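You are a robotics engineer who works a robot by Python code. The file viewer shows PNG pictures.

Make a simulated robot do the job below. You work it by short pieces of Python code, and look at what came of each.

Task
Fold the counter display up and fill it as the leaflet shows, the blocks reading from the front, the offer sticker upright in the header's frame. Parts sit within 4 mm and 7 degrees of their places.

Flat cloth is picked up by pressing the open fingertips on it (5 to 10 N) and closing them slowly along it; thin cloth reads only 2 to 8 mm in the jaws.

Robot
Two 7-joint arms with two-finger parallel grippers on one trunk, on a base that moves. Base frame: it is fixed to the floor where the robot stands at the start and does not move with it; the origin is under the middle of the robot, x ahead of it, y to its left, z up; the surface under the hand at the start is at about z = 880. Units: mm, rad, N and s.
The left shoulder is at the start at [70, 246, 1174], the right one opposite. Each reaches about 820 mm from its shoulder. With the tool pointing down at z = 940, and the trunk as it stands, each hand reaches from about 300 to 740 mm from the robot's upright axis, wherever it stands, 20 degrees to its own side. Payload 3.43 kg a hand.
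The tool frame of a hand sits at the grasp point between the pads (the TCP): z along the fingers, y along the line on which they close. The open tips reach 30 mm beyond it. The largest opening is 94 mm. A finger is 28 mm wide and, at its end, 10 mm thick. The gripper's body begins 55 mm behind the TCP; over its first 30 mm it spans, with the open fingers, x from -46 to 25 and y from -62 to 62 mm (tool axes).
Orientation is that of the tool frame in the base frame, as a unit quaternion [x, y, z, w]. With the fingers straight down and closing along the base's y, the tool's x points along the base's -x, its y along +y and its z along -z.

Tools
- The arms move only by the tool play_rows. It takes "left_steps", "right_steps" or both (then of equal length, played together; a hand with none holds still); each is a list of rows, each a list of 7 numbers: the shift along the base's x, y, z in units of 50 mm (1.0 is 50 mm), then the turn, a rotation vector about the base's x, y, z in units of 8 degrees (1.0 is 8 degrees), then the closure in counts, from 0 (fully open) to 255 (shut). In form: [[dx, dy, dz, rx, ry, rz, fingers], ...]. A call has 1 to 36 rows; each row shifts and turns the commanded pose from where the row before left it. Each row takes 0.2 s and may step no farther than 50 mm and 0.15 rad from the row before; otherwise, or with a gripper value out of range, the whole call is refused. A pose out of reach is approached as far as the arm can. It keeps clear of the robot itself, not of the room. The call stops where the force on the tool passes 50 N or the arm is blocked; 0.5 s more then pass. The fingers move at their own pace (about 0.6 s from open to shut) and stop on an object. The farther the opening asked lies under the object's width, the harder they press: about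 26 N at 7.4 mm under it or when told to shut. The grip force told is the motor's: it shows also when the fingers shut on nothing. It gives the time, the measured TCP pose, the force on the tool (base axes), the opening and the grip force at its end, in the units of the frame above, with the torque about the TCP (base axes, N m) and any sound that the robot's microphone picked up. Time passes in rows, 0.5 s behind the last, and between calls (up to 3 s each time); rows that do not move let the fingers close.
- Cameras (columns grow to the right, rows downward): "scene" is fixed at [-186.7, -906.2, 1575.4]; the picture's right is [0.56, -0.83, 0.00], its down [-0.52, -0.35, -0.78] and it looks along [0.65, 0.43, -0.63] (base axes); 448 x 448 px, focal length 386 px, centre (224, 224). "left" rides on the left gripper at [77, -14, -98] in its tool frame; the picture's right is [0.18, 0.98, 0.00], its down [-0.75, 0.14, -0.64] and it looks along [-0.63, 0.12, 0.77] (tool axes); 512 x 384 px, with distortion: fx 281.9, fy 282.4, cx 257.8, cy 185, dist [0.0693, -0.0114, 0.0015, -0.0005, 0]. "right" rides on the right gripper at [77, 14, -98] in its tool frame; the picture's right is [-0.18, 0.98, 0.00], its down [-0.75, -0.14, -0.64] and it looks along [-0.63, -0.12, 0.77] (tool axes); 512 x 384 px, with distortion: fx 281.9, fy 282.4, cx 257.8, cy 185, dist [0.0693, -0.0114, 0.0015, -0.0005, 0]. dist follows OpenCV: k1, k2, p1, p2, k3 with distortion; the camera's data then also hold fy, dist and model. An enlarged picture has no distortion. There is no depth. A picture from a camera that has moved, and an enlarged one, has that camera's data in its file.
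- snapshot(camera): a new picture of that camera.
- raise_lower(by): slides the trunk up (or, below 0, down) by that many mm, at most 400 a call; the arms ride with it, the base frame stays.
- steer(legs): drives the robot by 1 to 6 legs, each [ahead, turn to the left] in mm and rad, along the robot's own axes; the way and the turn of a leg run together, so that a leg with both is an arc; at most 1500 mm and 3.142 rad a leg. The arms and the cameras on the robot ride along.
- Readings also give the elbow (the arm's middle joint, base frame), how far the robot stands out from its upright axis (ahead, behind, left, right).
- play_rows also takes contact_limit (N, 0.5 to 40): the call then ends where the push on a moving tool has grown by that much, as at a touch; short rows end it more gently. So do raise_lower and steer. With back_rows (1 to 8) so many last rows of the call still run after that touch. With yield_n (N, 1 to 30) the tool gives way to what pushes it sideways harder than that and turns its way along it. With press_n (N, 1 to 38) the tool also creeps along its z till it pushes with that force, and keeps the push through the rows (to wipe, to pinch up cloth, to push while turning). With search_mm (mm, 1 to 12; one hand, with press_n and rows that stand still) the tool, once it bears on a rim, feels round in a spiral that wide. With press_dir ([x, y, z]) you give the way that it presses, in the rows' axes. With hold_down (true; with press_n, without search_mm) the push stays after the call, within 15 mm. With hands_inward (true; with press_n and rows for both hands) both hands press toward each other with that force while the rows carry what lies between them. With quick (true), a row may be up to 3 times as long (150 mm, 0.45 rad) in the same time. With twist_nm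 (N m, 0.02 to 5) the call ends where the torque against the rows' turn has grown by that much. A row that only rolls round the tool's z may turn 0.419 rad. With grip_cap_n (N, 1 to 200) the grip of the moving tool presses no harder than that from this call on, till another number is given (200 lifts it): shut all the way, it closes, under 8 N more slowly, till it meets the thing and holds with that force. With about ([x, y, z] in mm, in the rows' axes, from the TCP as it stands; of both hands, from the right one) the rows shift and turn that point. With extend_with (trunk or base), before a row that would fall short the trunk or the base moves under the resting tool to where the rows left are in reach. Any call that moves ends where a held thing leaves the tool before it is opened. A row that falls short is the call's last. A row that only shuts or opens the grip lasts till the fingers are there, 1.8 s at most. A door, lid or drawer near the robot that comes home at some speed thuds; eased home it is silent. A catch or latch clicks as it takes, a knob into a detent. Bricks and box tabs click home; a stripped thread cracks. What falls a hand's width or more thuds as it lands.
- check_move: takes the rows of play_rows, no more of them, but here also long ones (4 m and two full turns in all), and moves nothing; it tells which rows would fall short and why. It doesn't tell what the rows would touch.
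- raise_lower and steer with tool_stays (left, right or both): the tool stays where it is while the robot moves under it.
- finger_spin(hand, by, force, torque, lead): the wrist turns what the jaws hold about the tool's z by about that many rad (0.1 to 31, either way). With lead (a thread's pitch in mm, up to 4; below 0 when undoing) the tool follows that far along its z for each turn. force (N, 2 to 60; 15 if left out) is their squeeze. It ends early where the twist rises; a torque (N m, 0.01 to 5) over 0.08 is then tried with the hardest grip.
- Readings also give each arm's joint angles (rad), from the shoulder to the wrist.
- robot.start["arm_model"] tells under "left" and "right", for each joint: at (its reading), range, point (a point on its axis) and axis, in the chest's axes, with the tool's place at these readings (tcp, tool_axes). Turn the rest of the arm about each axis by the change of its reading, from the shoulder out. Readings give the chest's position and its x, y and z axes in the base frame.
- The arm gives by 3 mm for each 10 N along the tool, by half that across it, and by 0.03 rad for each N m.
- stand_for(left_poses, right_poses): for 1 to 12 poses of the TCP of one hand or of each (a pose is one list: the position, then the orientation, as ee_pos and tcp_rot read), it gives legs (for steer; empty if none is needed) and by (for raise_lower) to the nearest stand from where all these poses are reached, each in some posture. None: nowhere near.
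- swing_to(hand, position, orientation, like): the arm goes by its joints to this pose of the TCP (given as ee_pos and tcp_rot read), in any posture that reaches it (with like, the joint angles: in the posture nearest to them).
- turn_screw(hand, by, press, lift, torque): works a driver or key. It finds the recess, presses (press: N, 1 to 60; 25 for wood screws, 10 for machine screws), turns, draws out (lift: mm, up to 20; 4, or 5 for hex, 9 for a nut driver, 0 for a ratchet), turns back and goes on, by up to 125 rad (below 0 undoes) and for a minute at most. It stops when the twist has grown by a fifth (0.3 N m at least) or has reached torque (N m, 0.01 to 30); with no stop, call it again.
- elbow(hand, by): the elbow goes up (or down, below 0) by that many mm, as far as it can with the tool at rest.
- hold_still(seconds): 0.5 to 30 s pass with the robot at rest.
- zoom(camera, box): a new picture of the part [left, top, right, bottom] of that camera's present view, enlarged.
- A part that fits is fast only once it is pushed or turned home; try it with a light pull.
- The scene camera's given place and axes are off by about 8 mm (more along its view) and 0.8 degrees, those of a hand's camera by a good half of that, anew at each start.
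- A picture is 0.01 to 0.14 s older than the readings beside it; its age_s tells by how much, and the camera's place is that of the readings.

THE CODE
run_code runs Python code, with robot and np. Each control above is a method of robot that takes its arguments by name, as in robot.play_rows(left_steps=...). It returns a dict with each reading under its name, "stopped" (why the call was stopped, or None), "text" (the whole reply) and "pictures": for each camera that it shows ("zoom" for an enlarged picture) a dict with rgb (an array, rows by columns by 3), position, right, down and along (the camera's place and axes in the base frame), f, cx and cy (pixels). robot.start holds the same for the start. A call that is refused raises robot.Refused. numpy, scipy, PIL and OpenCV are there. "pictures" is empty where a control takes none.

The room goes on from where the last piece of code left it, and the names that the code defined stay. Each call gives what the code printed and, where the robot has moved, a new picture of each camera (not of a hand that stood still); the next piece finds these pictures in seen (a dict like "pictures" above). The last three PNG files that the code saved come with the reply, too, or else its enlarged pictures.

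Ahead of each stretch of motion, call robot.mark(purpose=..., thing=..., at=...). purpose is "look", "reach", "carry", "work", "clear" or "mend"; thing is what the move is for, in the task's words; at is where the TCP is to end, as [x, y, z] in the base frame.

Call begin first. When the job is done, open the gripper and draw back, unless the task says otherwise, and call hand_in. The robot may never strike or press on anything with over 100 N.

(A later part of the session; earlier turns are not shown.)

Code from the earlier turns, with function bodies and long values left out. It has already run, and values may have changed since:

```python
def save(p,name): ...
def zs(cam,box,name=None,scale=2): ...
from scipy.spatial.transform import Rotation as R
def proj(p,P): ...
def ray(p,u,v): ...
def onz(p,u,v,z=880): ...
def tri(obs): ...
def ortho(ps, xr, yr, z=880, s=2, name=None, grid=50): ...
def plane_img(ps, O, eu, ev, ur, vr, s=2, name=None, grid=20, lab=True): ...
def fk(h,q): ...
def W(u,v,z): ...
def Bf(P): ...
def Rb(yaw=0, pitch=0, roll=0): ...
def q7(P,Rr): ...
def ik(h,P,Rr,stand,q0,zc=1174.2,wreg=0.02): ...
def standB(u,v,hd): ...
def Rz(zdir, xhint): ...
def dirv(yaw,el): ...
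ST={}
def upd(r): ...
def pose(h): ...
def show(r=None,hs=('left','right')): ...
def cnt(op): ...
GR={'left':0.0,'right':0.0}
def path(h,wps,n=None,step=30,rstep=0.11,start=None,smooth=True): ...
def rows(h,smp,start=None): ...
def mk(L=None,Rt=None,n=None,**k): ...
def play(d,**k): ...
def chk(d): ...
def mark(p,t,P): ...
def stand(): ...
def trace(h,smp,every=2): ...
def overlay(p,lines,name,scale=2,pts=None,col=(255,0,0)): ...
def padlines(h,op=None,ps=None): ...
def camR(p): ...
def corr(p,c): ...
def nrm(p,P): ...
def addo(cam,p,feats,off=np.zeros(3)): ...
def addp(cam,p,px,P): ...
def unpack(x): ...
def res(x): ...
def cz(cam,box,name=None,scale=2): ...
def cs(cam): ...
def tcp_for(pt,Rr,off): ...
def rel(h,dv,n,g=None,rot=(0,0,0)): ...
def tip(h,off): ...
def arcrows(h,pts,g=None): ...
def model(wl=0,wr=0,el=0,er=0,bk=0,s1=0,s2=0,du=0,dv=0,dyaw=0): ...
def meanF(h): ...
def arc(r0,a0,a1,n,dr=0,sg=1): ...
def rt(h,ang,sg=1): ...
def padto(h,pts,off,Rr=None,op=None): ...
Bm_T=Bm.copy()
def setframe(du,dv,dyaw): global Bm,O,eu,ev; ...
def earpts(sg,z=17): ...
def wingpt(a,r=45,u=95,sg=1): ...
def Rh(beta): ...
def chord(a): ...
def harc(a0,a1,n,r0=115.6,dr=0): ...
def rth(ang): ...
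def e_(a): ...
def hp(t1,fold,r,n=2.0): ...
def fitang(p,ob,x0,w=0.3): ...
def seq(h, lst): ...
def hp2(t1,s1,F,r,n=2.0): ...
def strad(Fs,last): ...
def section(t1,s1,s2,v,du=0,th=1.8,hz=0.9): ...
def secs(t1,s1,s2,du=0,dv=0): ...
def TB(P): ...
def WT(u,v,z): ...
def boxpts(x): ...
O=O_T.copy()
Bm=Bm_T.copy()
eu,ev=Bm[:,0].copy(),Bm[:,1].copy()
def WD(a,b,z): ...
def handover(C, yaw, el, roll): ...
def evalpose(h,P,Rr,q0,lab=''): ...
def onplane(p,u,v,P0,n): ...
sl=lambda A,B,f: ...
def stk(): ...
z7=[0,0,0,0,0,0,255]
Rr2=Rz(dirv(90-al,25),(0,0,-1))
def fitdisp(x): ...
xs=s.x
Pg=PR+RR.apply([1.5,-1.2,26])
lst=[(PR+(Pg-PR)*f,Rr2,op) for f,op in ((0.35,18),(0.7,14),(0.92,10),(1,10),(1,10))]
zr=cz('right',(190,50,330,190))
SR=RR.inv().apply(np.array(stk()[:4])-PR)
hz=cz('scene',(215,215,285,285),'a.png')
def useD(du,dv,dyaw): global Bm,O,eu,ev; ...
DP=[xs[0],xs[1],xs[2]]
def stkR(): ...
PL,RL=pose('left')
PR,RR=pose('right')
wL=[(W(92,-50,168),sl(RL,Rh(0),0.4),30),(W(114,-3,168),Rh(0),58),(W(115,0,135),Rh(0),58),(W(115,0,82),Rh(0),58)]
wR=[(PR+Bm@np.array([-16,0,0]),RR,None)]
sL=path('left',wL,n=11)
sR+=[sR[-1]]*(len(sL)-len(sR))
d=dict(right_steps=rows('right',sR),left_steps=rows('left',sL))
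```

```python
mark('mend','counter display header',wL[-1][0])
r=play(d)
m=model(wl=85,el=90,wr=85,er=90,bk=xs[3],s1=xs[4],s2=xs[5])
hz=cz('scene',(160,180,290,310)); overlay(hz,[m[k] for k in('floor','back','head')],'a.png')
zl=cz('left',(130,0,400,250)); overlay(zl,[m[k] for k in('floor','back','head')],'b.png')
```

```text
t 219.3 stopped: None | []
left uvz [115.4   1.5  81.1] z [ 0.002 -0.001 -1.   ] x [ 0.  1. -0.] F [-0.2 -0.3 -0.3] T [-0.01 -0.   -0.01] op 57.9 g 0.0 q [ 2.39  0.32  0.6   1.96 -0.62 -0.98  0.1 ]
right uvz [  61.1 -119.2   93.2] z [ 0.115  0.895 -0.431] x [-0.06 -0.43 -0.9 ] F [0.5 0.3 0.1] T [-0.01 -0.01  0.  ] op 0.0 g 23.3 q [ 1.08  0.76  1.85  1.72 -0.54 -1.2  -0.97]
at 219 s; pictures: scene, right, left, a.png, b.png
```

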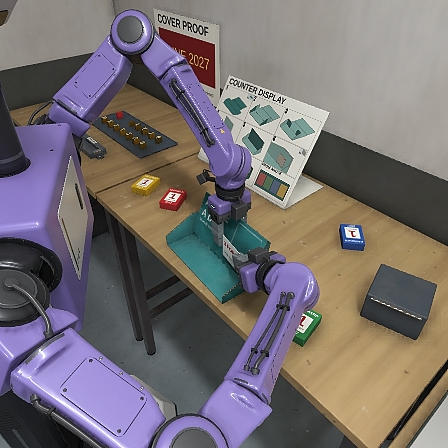

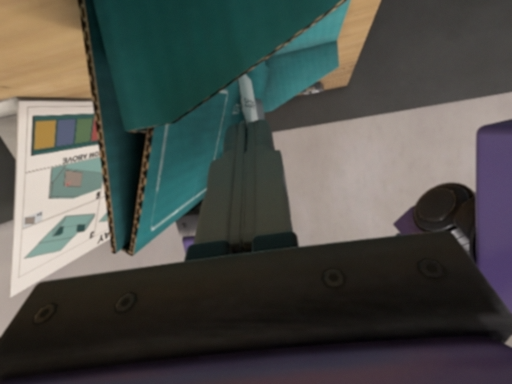

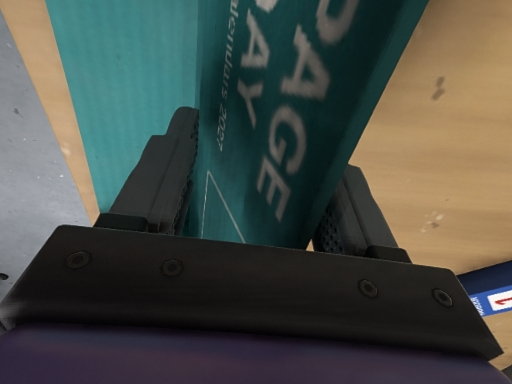

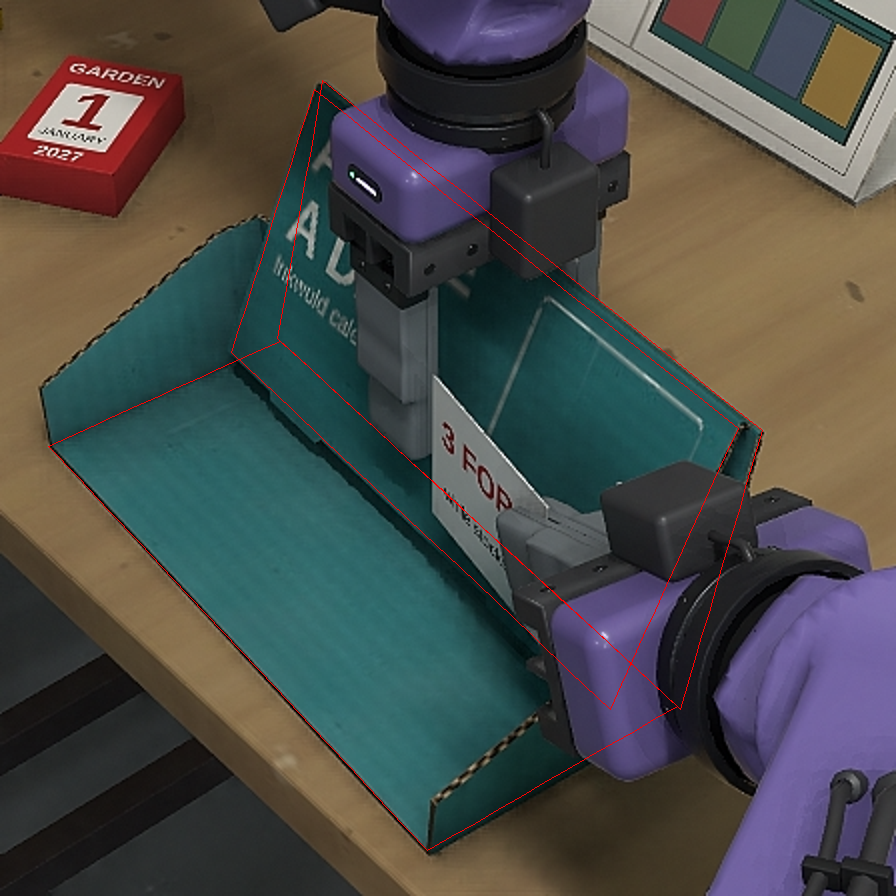

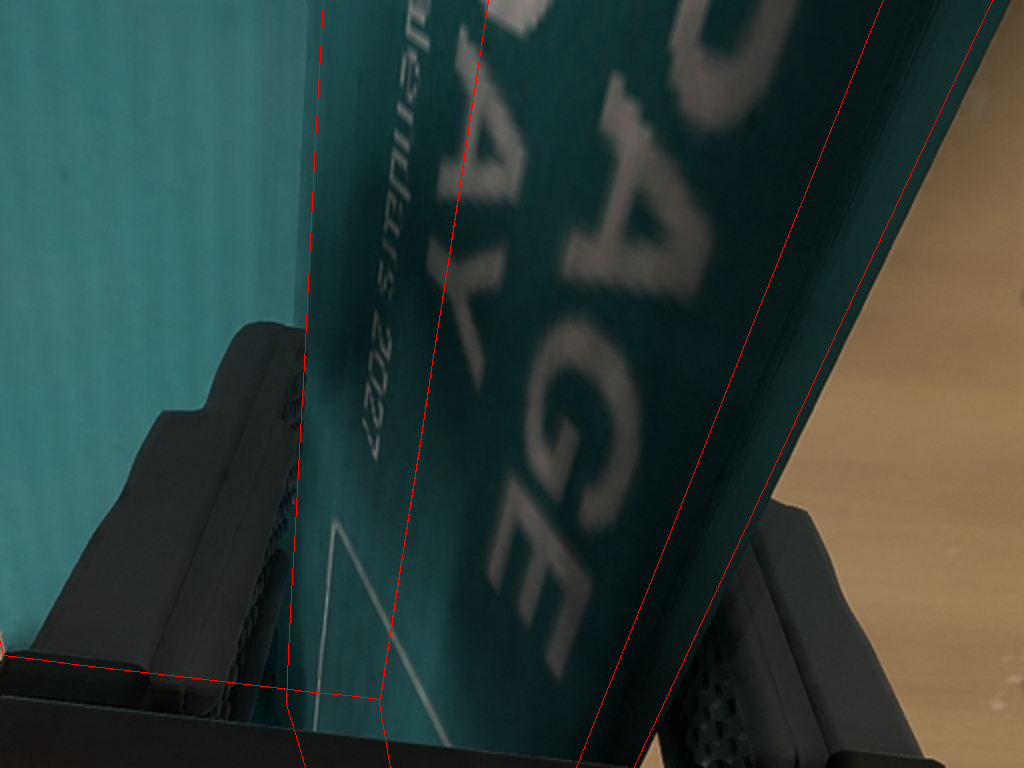

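```python
L_=[]
for uf,ur,z in ((89,138,81),(91.5,132,81),(93.5,126.5,80.5),(95.3,121.5,80),(97,117,79.5),(98.2,114.3,79),(99.6,111.3,78.5)):
    L_.append((W((uf+ur)/2,0.5,z),Rh(0),ur-uf))
mark('mend','counter display header',L_[-1][0])
d={'left_steps':seq('left',L_)}; d['left_steps']+=[[0,0,0,0,0,0,d['left_steps'][-1][6]]]*3
r=play(d,contact_limit=12); print(meanF('left'))
m=model(wl=85,el=90,wr=85,er=90,bk=90,s1=90,s2=90)
hz=cz('scene',(160,180,290,310)); overlay(hz,[m[k] for k in('floor','back','head')],'a.png')
zl=cz('left',(130,0,400,250)); overlay(zl,[m[k] for k in('floor','back','head')],'b.png')
zr=cz('right',(80,0,360,280),'c.png')
```

```text
t 222.0 stopped: None | ['left_mean force: [1.03, -0.48, 2.68]', 'right_mean force: [-0.19, 0.05, -0.17]']
left uvz [105.4   1.5  79.2] z [ 0.002 -0.001 -1.   ] x [-0.  1. -0.] F [0.7 0.2 2.7] T [-0.05  0.06 -0.02] op 13.2 g 5.7 q [ 2.4   0.3   0.6   1.99 -0.62 -0.96  0.12]
[ 1.13 -0.11  2.68]
at 222 s; pictures: scene, left, a.png, b.png, c.png
```

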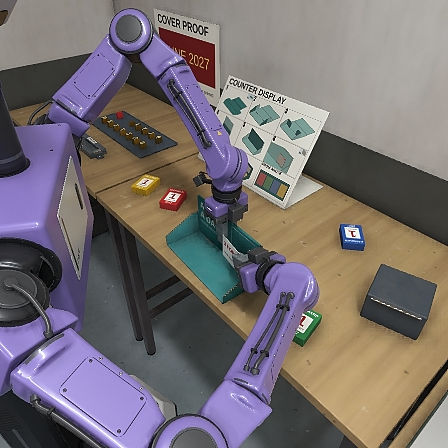

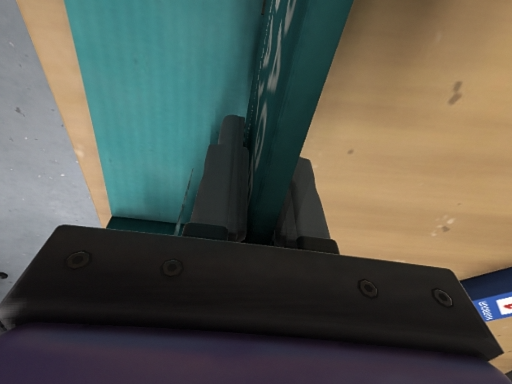

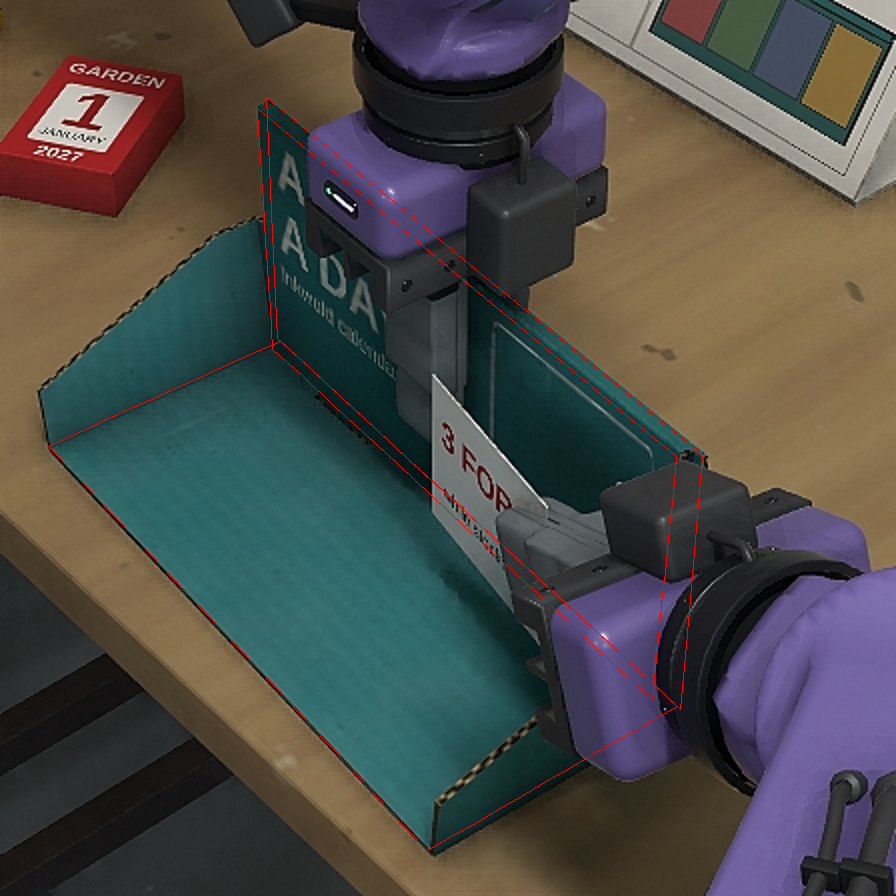

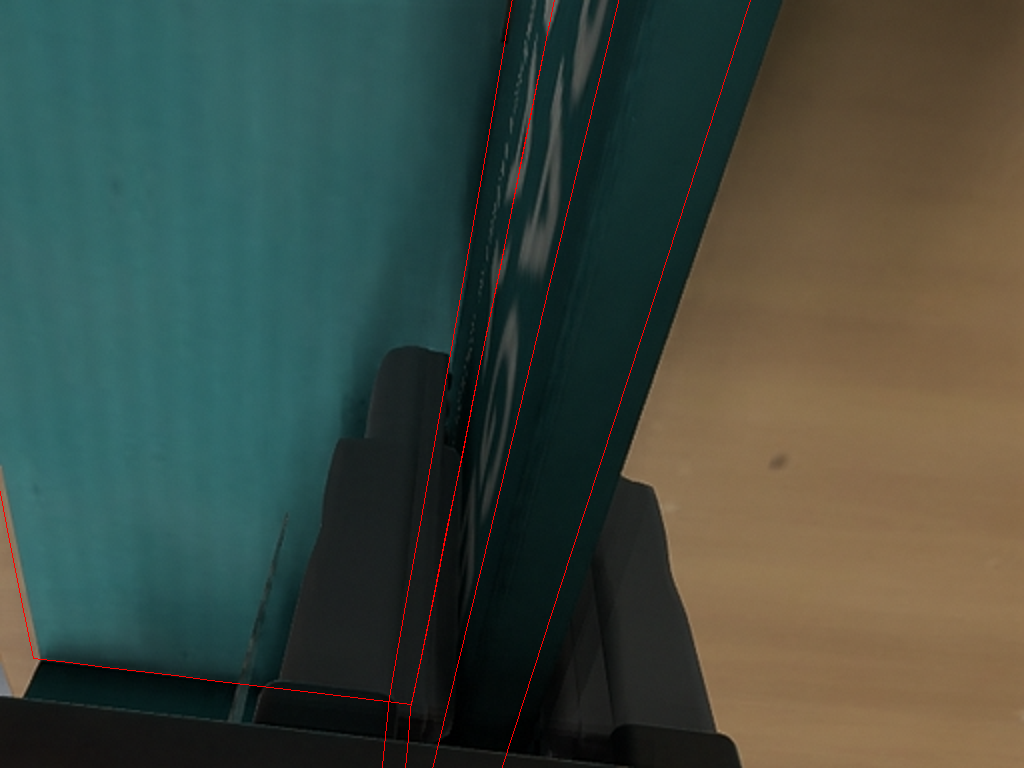

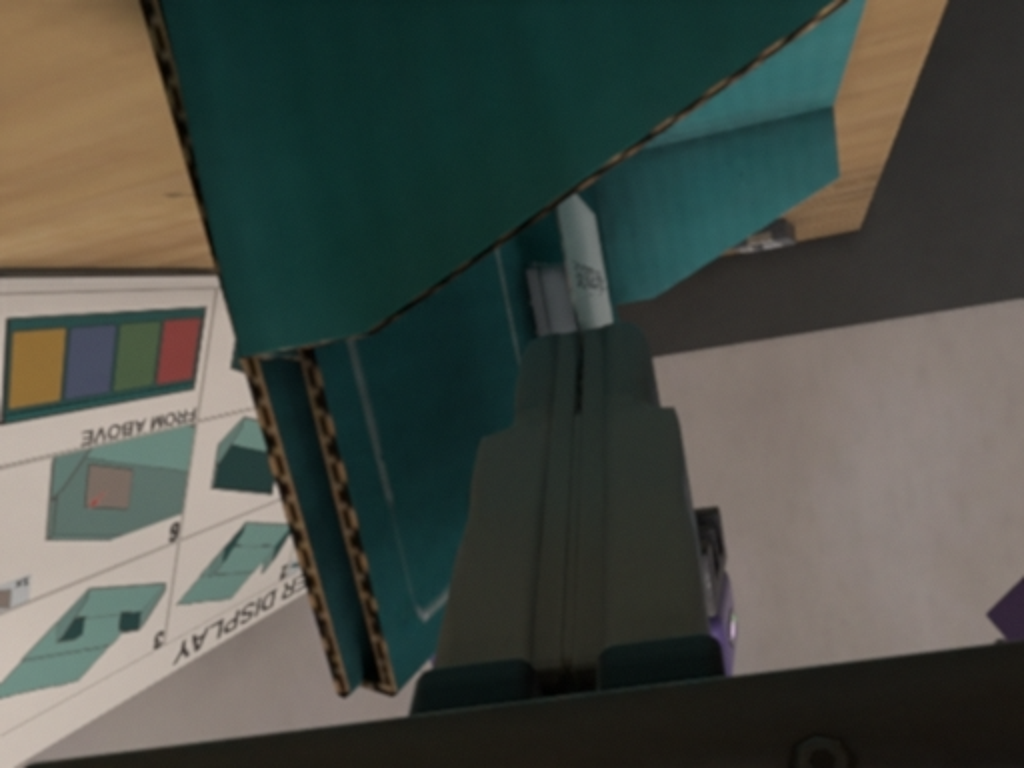

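```python
print([l for l in r['text'].split('\n') if 'heard' in l])
a=cz('scene',(195,228,225,258),'a.png')
b=cz('left',(230,0,300,130),'b.png')
c=cz('scene',(245,230,275,260),'c.png')
```

```text
[]
at 222 s; pictures: a.png, b.png, c.png
```

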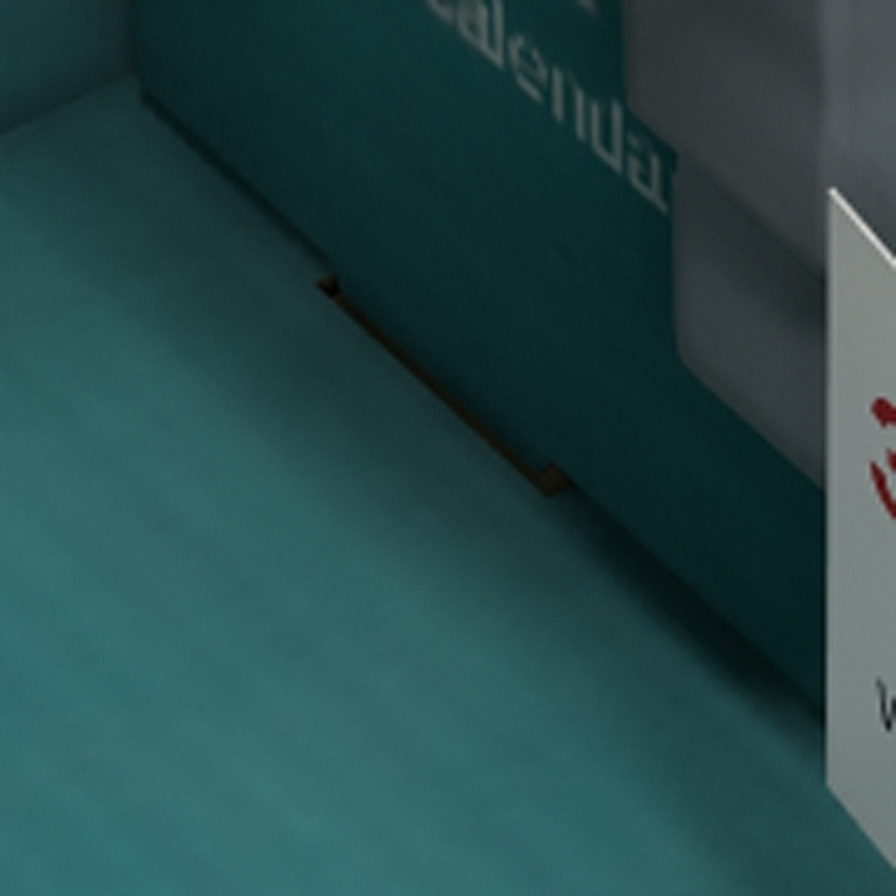

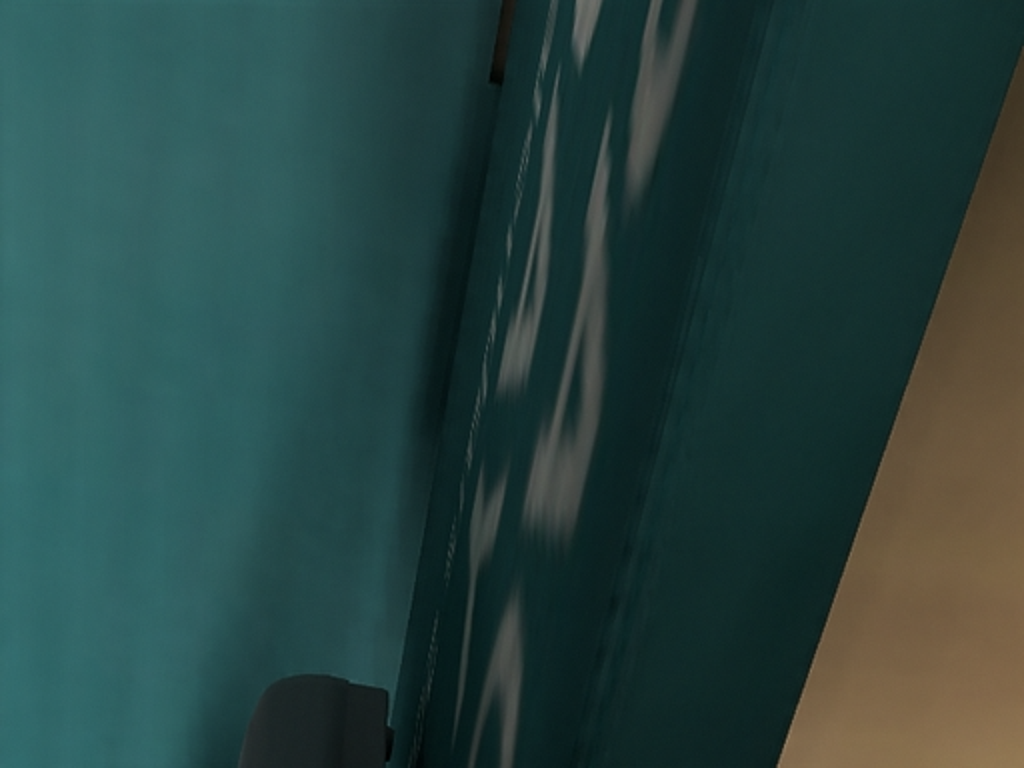

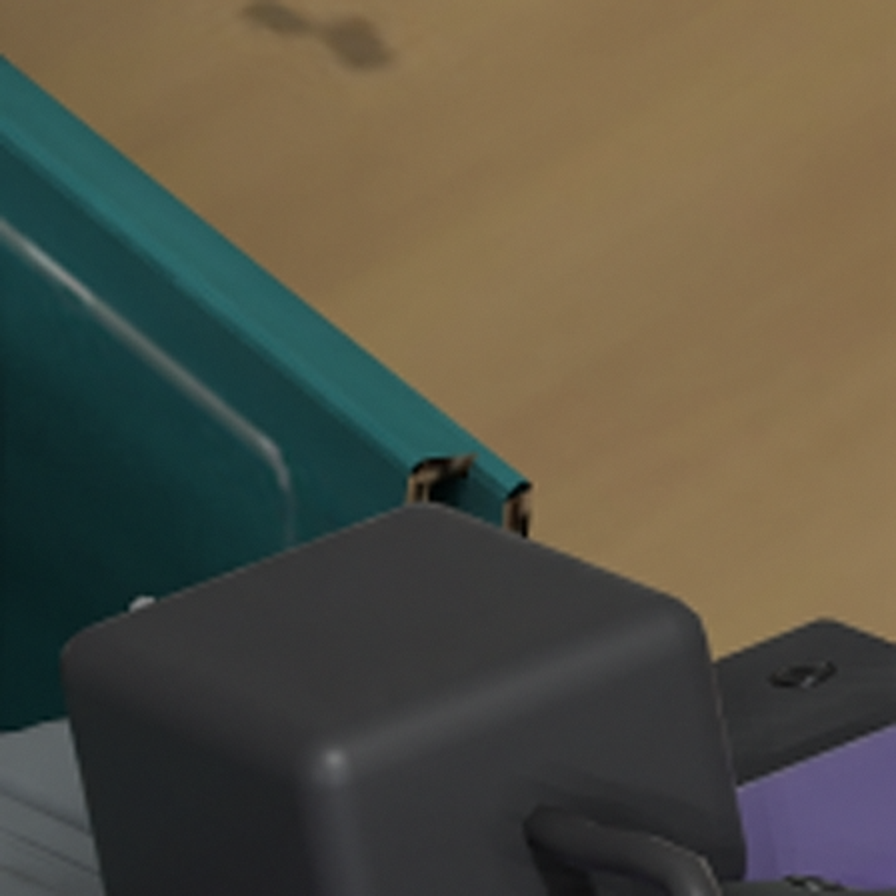

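```python
g=GR['left']
mark('work','seat the header tabs in the slots',W(105.4,1,67))
r=play({'left_steps':rel('left',[0,0,0],14,g=g)},press_n=36); print([l for l in r['text'].split('\n') if 'heard' in l or 'press' in l]); print(meanF('left'))
a=cz('scene',(195,228,225,258),'a.png')
b=cz('left',(230,0,300,130),'b.png')
zr=cz('right',(80,0,360,280),'c.png')
```

```text
t 224.9 stopped: None | ['left_mean force: [0.55, 1.84, 23.82]', 'right_mean force: [-0.13, 0.16, 0.21]']
left uvz [1.041e+02 1.000e-01 6.280e+01] z [ 0.008  0.001 -1.   ] x [-0.  1.  0.] F [-0.5  1.8 32.5] T [ 0.14  0.06 -0.21] op 13.9 g 6.2 q [ 2.36  0.27  0.58  1.97 -0.66 -0.91  0.12]
['heard: click, click']
[-0.1   1.92 23.82]
at 225 s; pictures: scene, left, a.png, b.png, c.png
```

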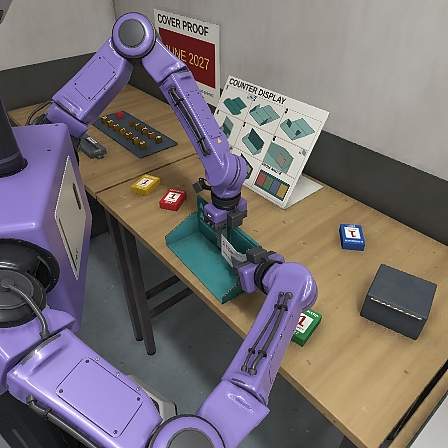

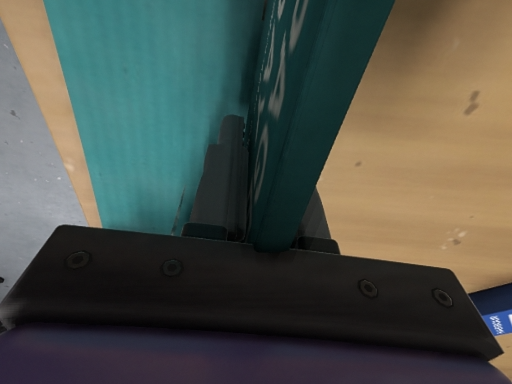

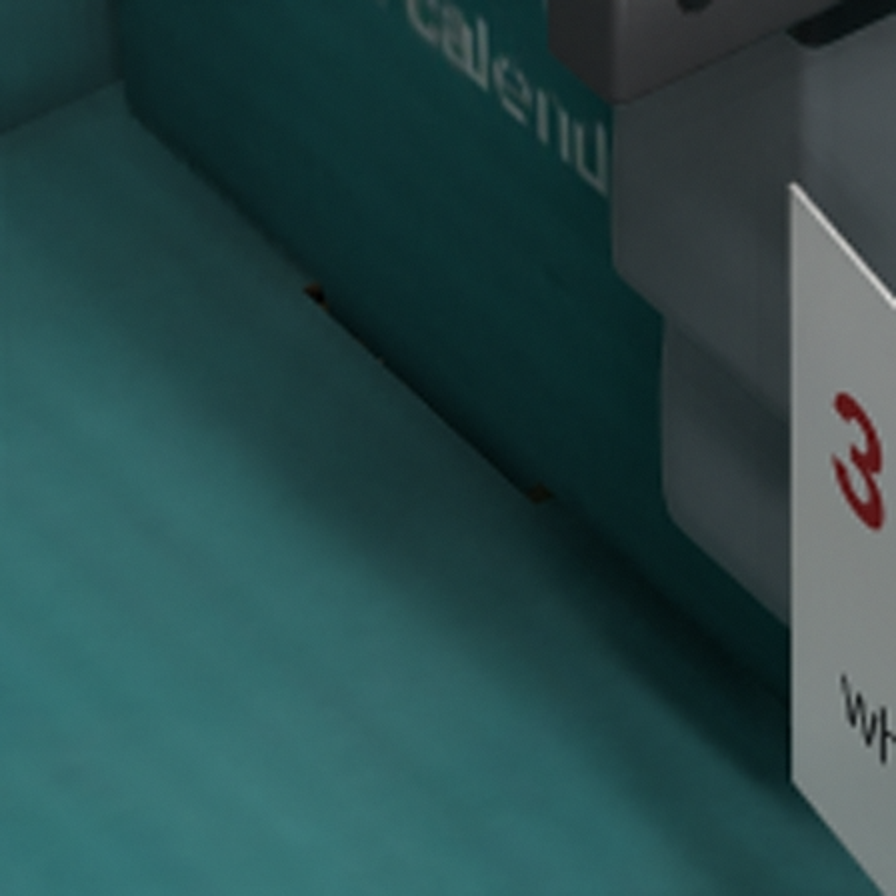

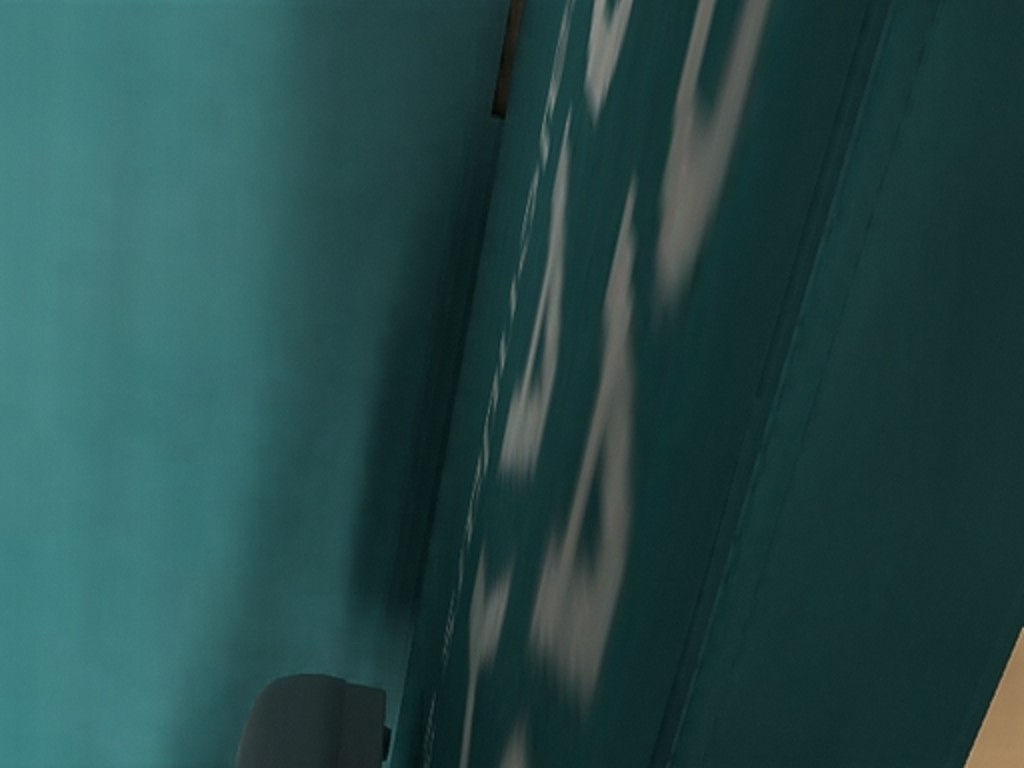

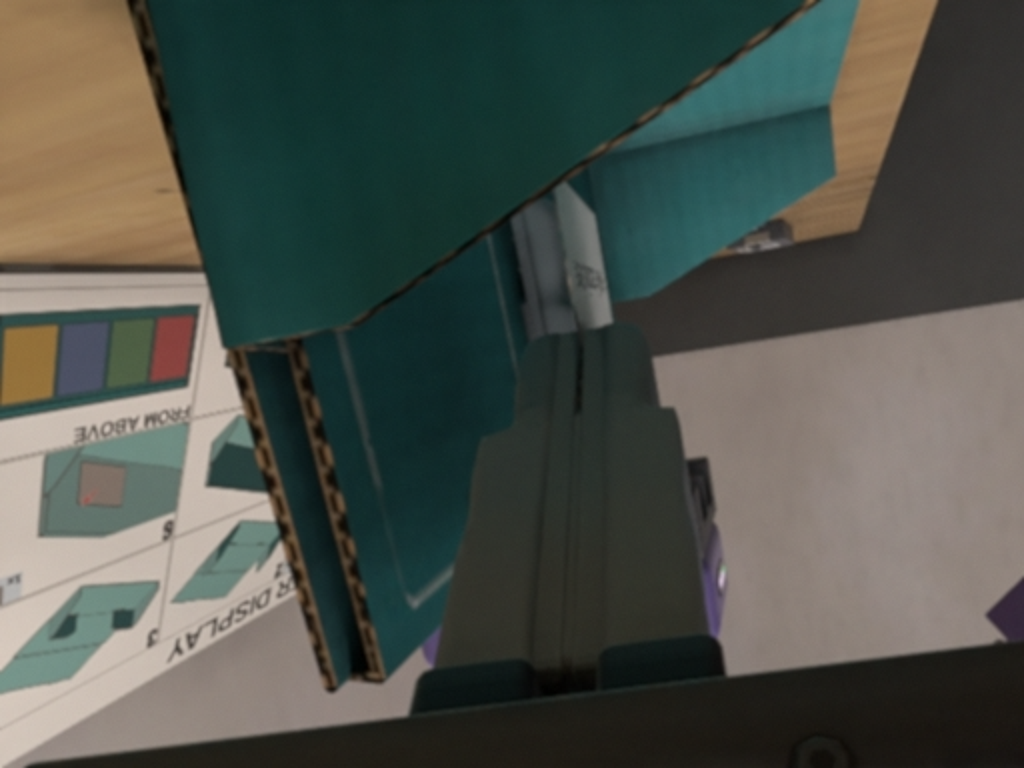

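```python
r=play({'left_steps':rel('left',[0,0,0],10,g=g)},press_n=38); print([l for l in r['text'].split('\n') if 'heard' in l or 'press' in l]); print(meanF('left'))
a=cz('scene',(160,180,290,310),'a.png')
zr=cz('right',(120,60,260,200),'c.png')
```

```text
t 227.1 stopped: None | ['left_mean force: [0.84, 3.27, 37.56]', 'right_mean force: [0.13, -0.19, 0.09]']
left uvz [1.042e+02 1.000e-01 6.270e+01] z [ 0.006 -0.002 -1.   ] x [-0.  1. -0.] F [-0.8  5.1 39.3] T [0.48 0.13 0.25] op 13.9 g 7.2 q [ 2.36  0.27  0.58  1.97 -0.66 -0.91  0.12]
[]
[-0.3   3.36 37.56]
at 227 s; pictures: scene, a.png, c.png
```

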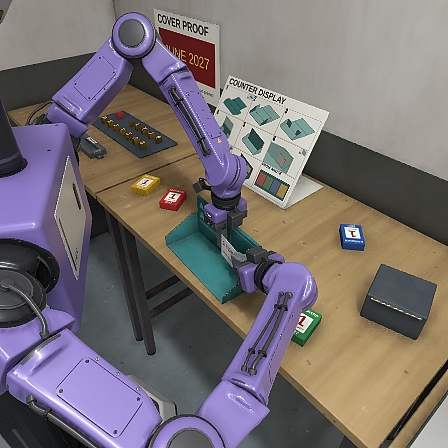

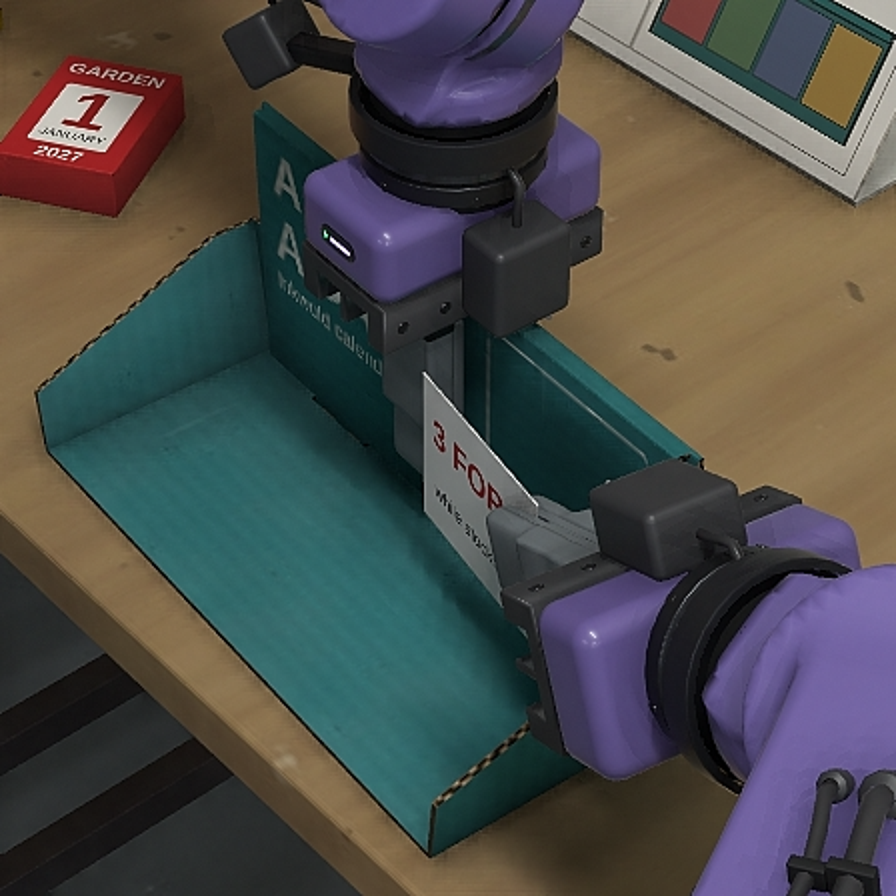

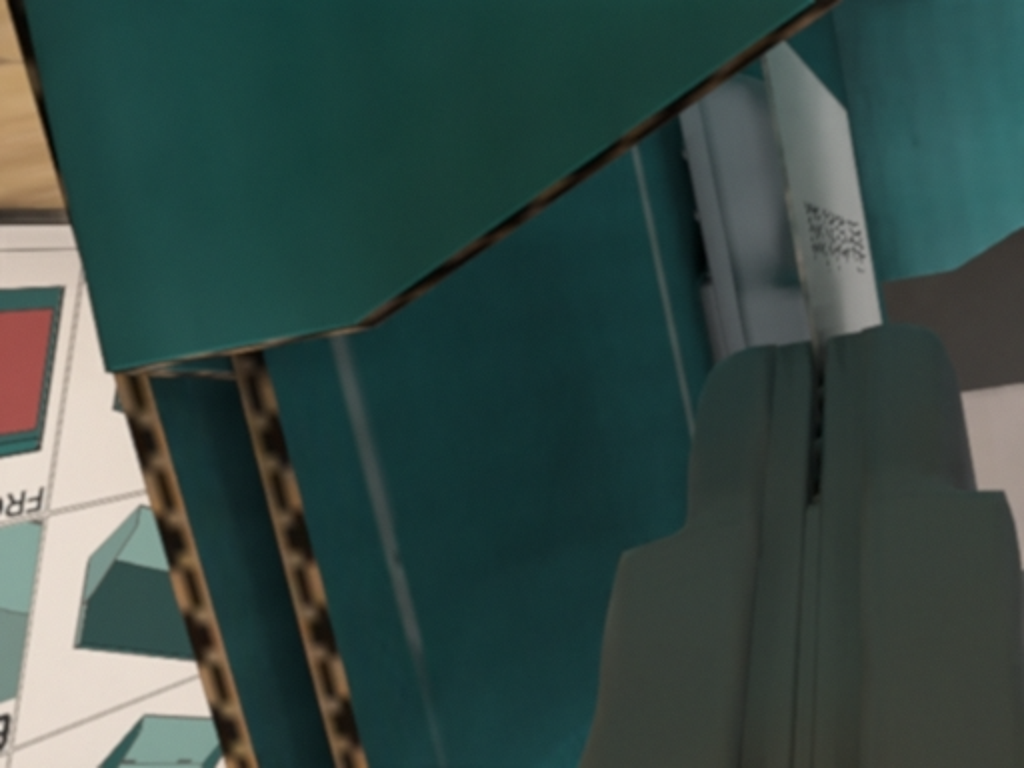

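```python
g=GR['left']; g2=round(cnt(23))
rowsL=rel('left',[0,0,9],2,g=g)+rel('left',[0,0,2],1,g=g2)+rel('left',[0,0,0],1,g=g2)+rel('left',[0.6,0,25],3,g=g2)+rel('left',[0,0,0],1,g=g2)
PR,RR=pose('right')
SLE=(SR[0]+SR[3])/2; SLE[1]=0.0     # middle of the sticker's left edge in the right tool frame
Rr3=Rz(dirv(90-13,25.4),(0,0,-1))
print('sticker up dir',np.round(Bm.T@Rr3.apply(SR[0]-SR[3]),2),np.round(Bm.T@Rr3.apply(SR[1]-SR[2]),2),'along',np.round(Bm.T@Rr3.apply(SR[0]-SR[1]),2))
Pr3=tcp_for((90,-27,76),Rr3,SLE)
sR=[(PR,RR,255)]*2+path('right',[(Pr3,Rr3,None)],n=5); sR+=[sR[-1]]
mark('carry','offer sticker',Pr3)
r=play(dict(left_steps=rowsL,right_steps=rows('right',sR))); print([l for l in r['text'].split('\n') if 'heard' in l]); print(np.round(Bf(np.array(stkR()[:4])),1))
m=model(wl=88,el=90,wr=88,er=90,bk=90,s1=90,s2=90)
def frame(u=100.6,vc=-64.1,zc_=74.5): return [W(u,vc+sv*42,zc_+sz*38.3) for sv,sz in((1,1),(-1,1),(-1,-1),(1,-1),(1,1))]
hz=cz('scene',(160,180,290,310)); overlay(hz,[m[k] for k in('floor','back','head')]+[frame(),stkR()],'a.png')
zl=cz('left',(130,0,400,250)); overlay(zl,[m[k] for k in('floor','back','head')]+[frame(),stkR()],'b.png')
zr=cz('right',(130,20,350,240)); overlay(zr,[m[k] for k in('back','head')]+[frame(),stkR()],'c.png')
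```

```text
sticker up dir [-3.800e-01 -6.000e-02  6.393e+01] [-3.700e-01 -3.000e-02  6.359e+01] along [17.5  74.02  0.44]
t 229.2 stopped: None | []
left uvz [107.1   0.8  84.3] z [-0.002  0.001 -1.   ] x [-0.  1.  0.] F [1.3 0.8 0. ] T [-0.01 -0.01 -0.01] op 22.8 g 0.0 q [ 2.41  0.29  0.6   1.98 -0.6  -0.96  0.1 ]
right uvz [  70.5 -117.6   94.1] z [ 0.207  0.88  -0.427] x [-0.1  -0.42 -0.9 ] F [ 0.5 -0.8  0.1] T [-0.05  0.01  0.01] op 0.0 g 23.4 q [ 1.05  0.78  1.87  1.76 -0.63 -1.09 -0.92]
['heard: click, click']
[[ 91.7 -25.5 107.7]
 [ 73.8 -99.4 107.2]
 [ 74.  -99.2  43.6]
 [ 91.9 -25.3  43.8]]
at 229 s; pictures: scene, right, left, a.png, b.png, c.png
```

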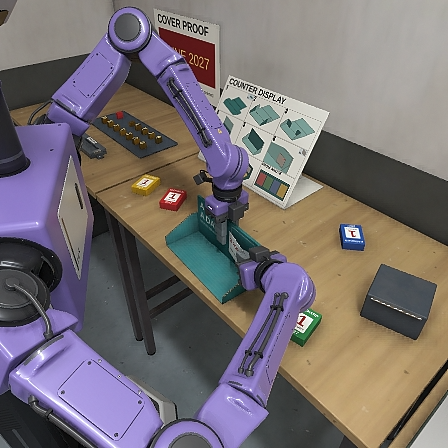

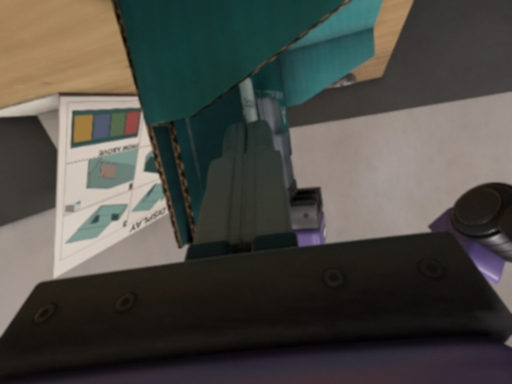

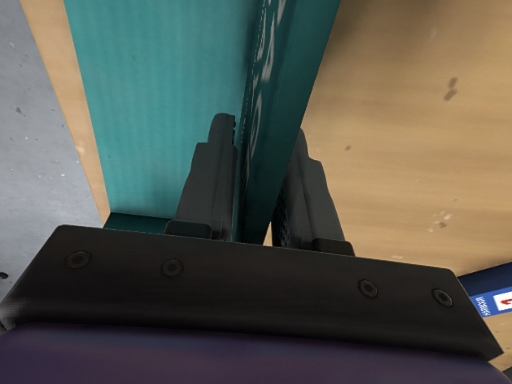

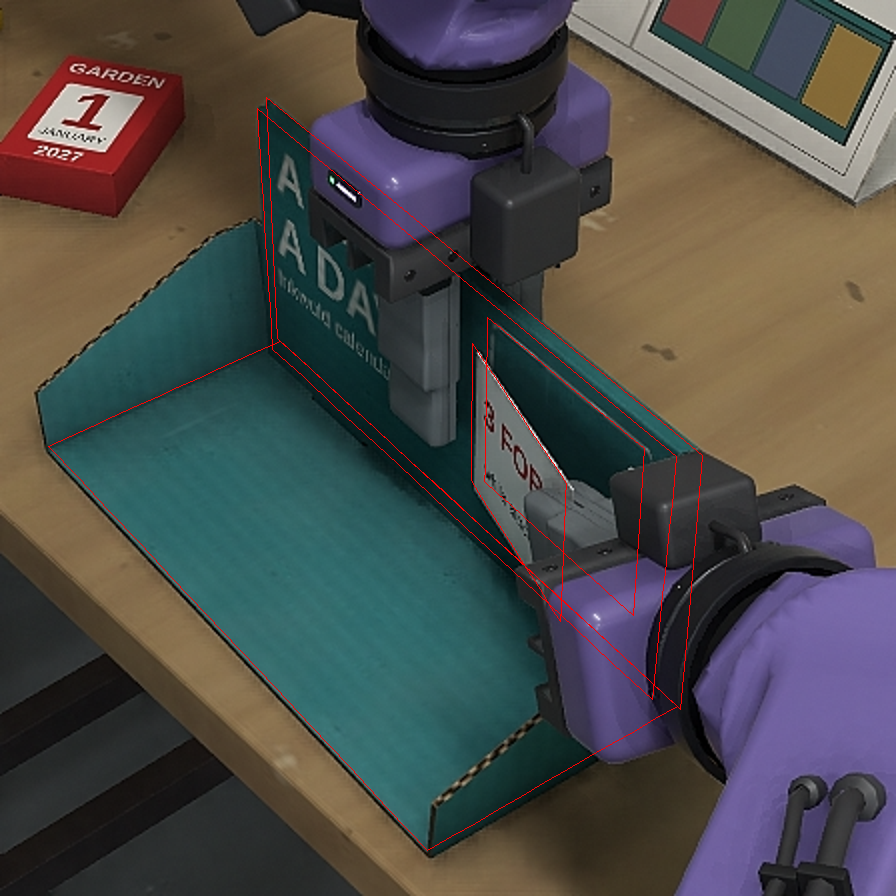

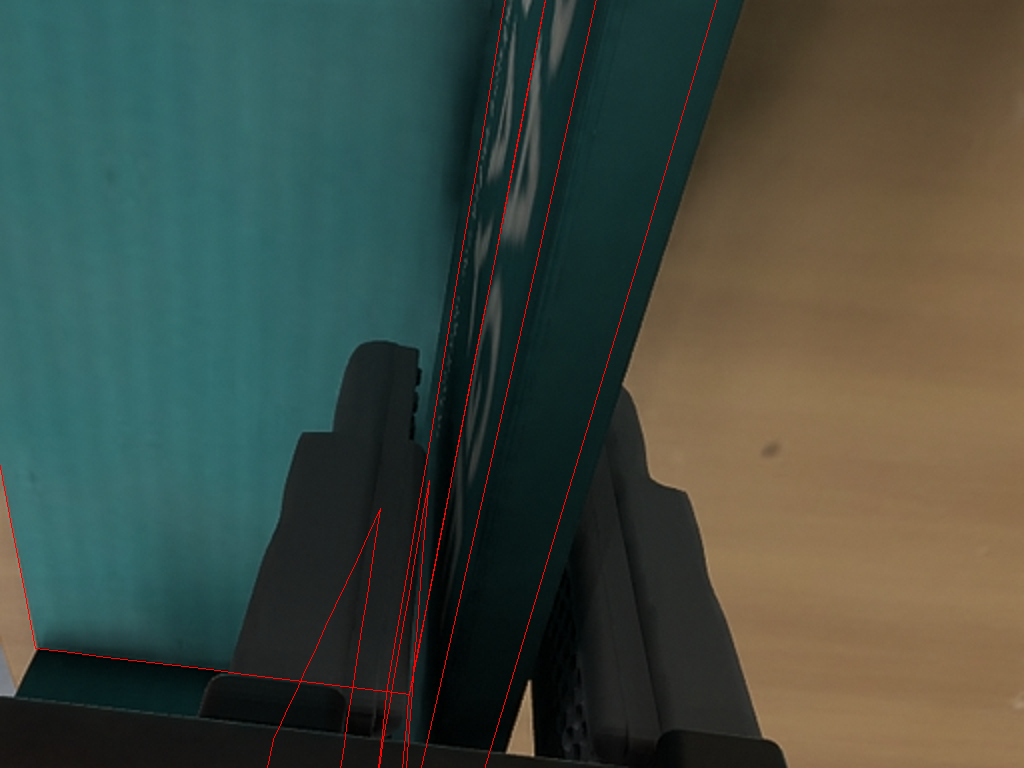

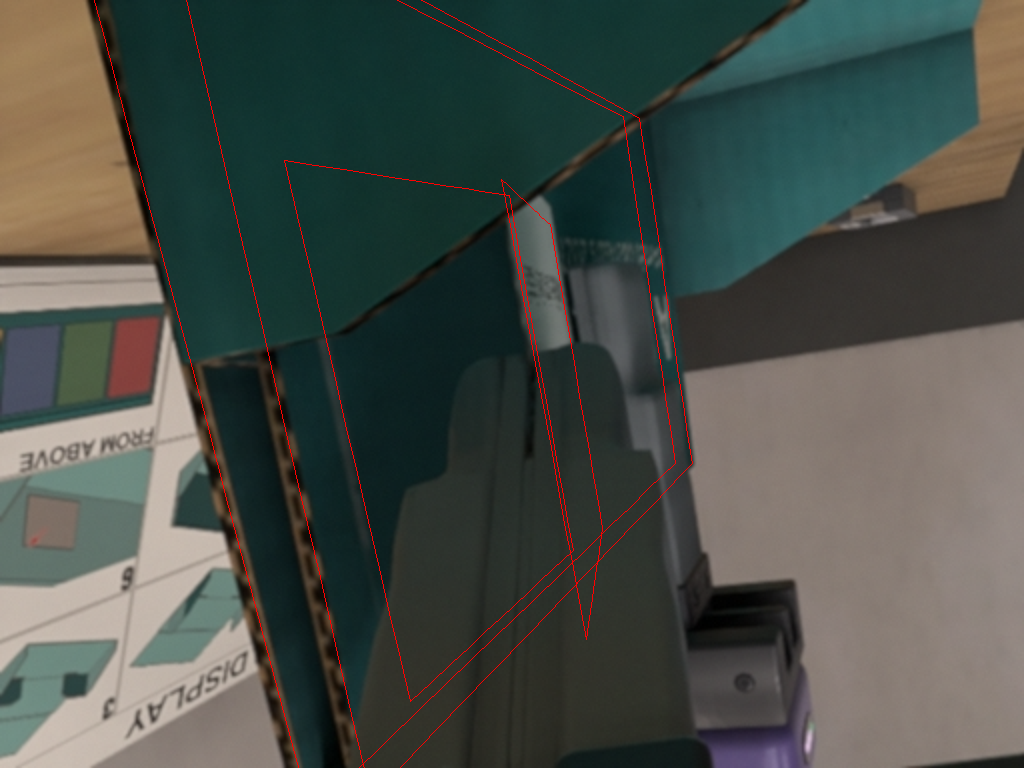

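```python
h1=cz('scene',(220,218,264,262),'a.png')
h2=cz('scene',(160,205,230,275),'b.png')
h3=cz('scene',(205,262,255,312),'c.png')
```

```text
at 229 s; pictures: a.png, b.png, c.png
```

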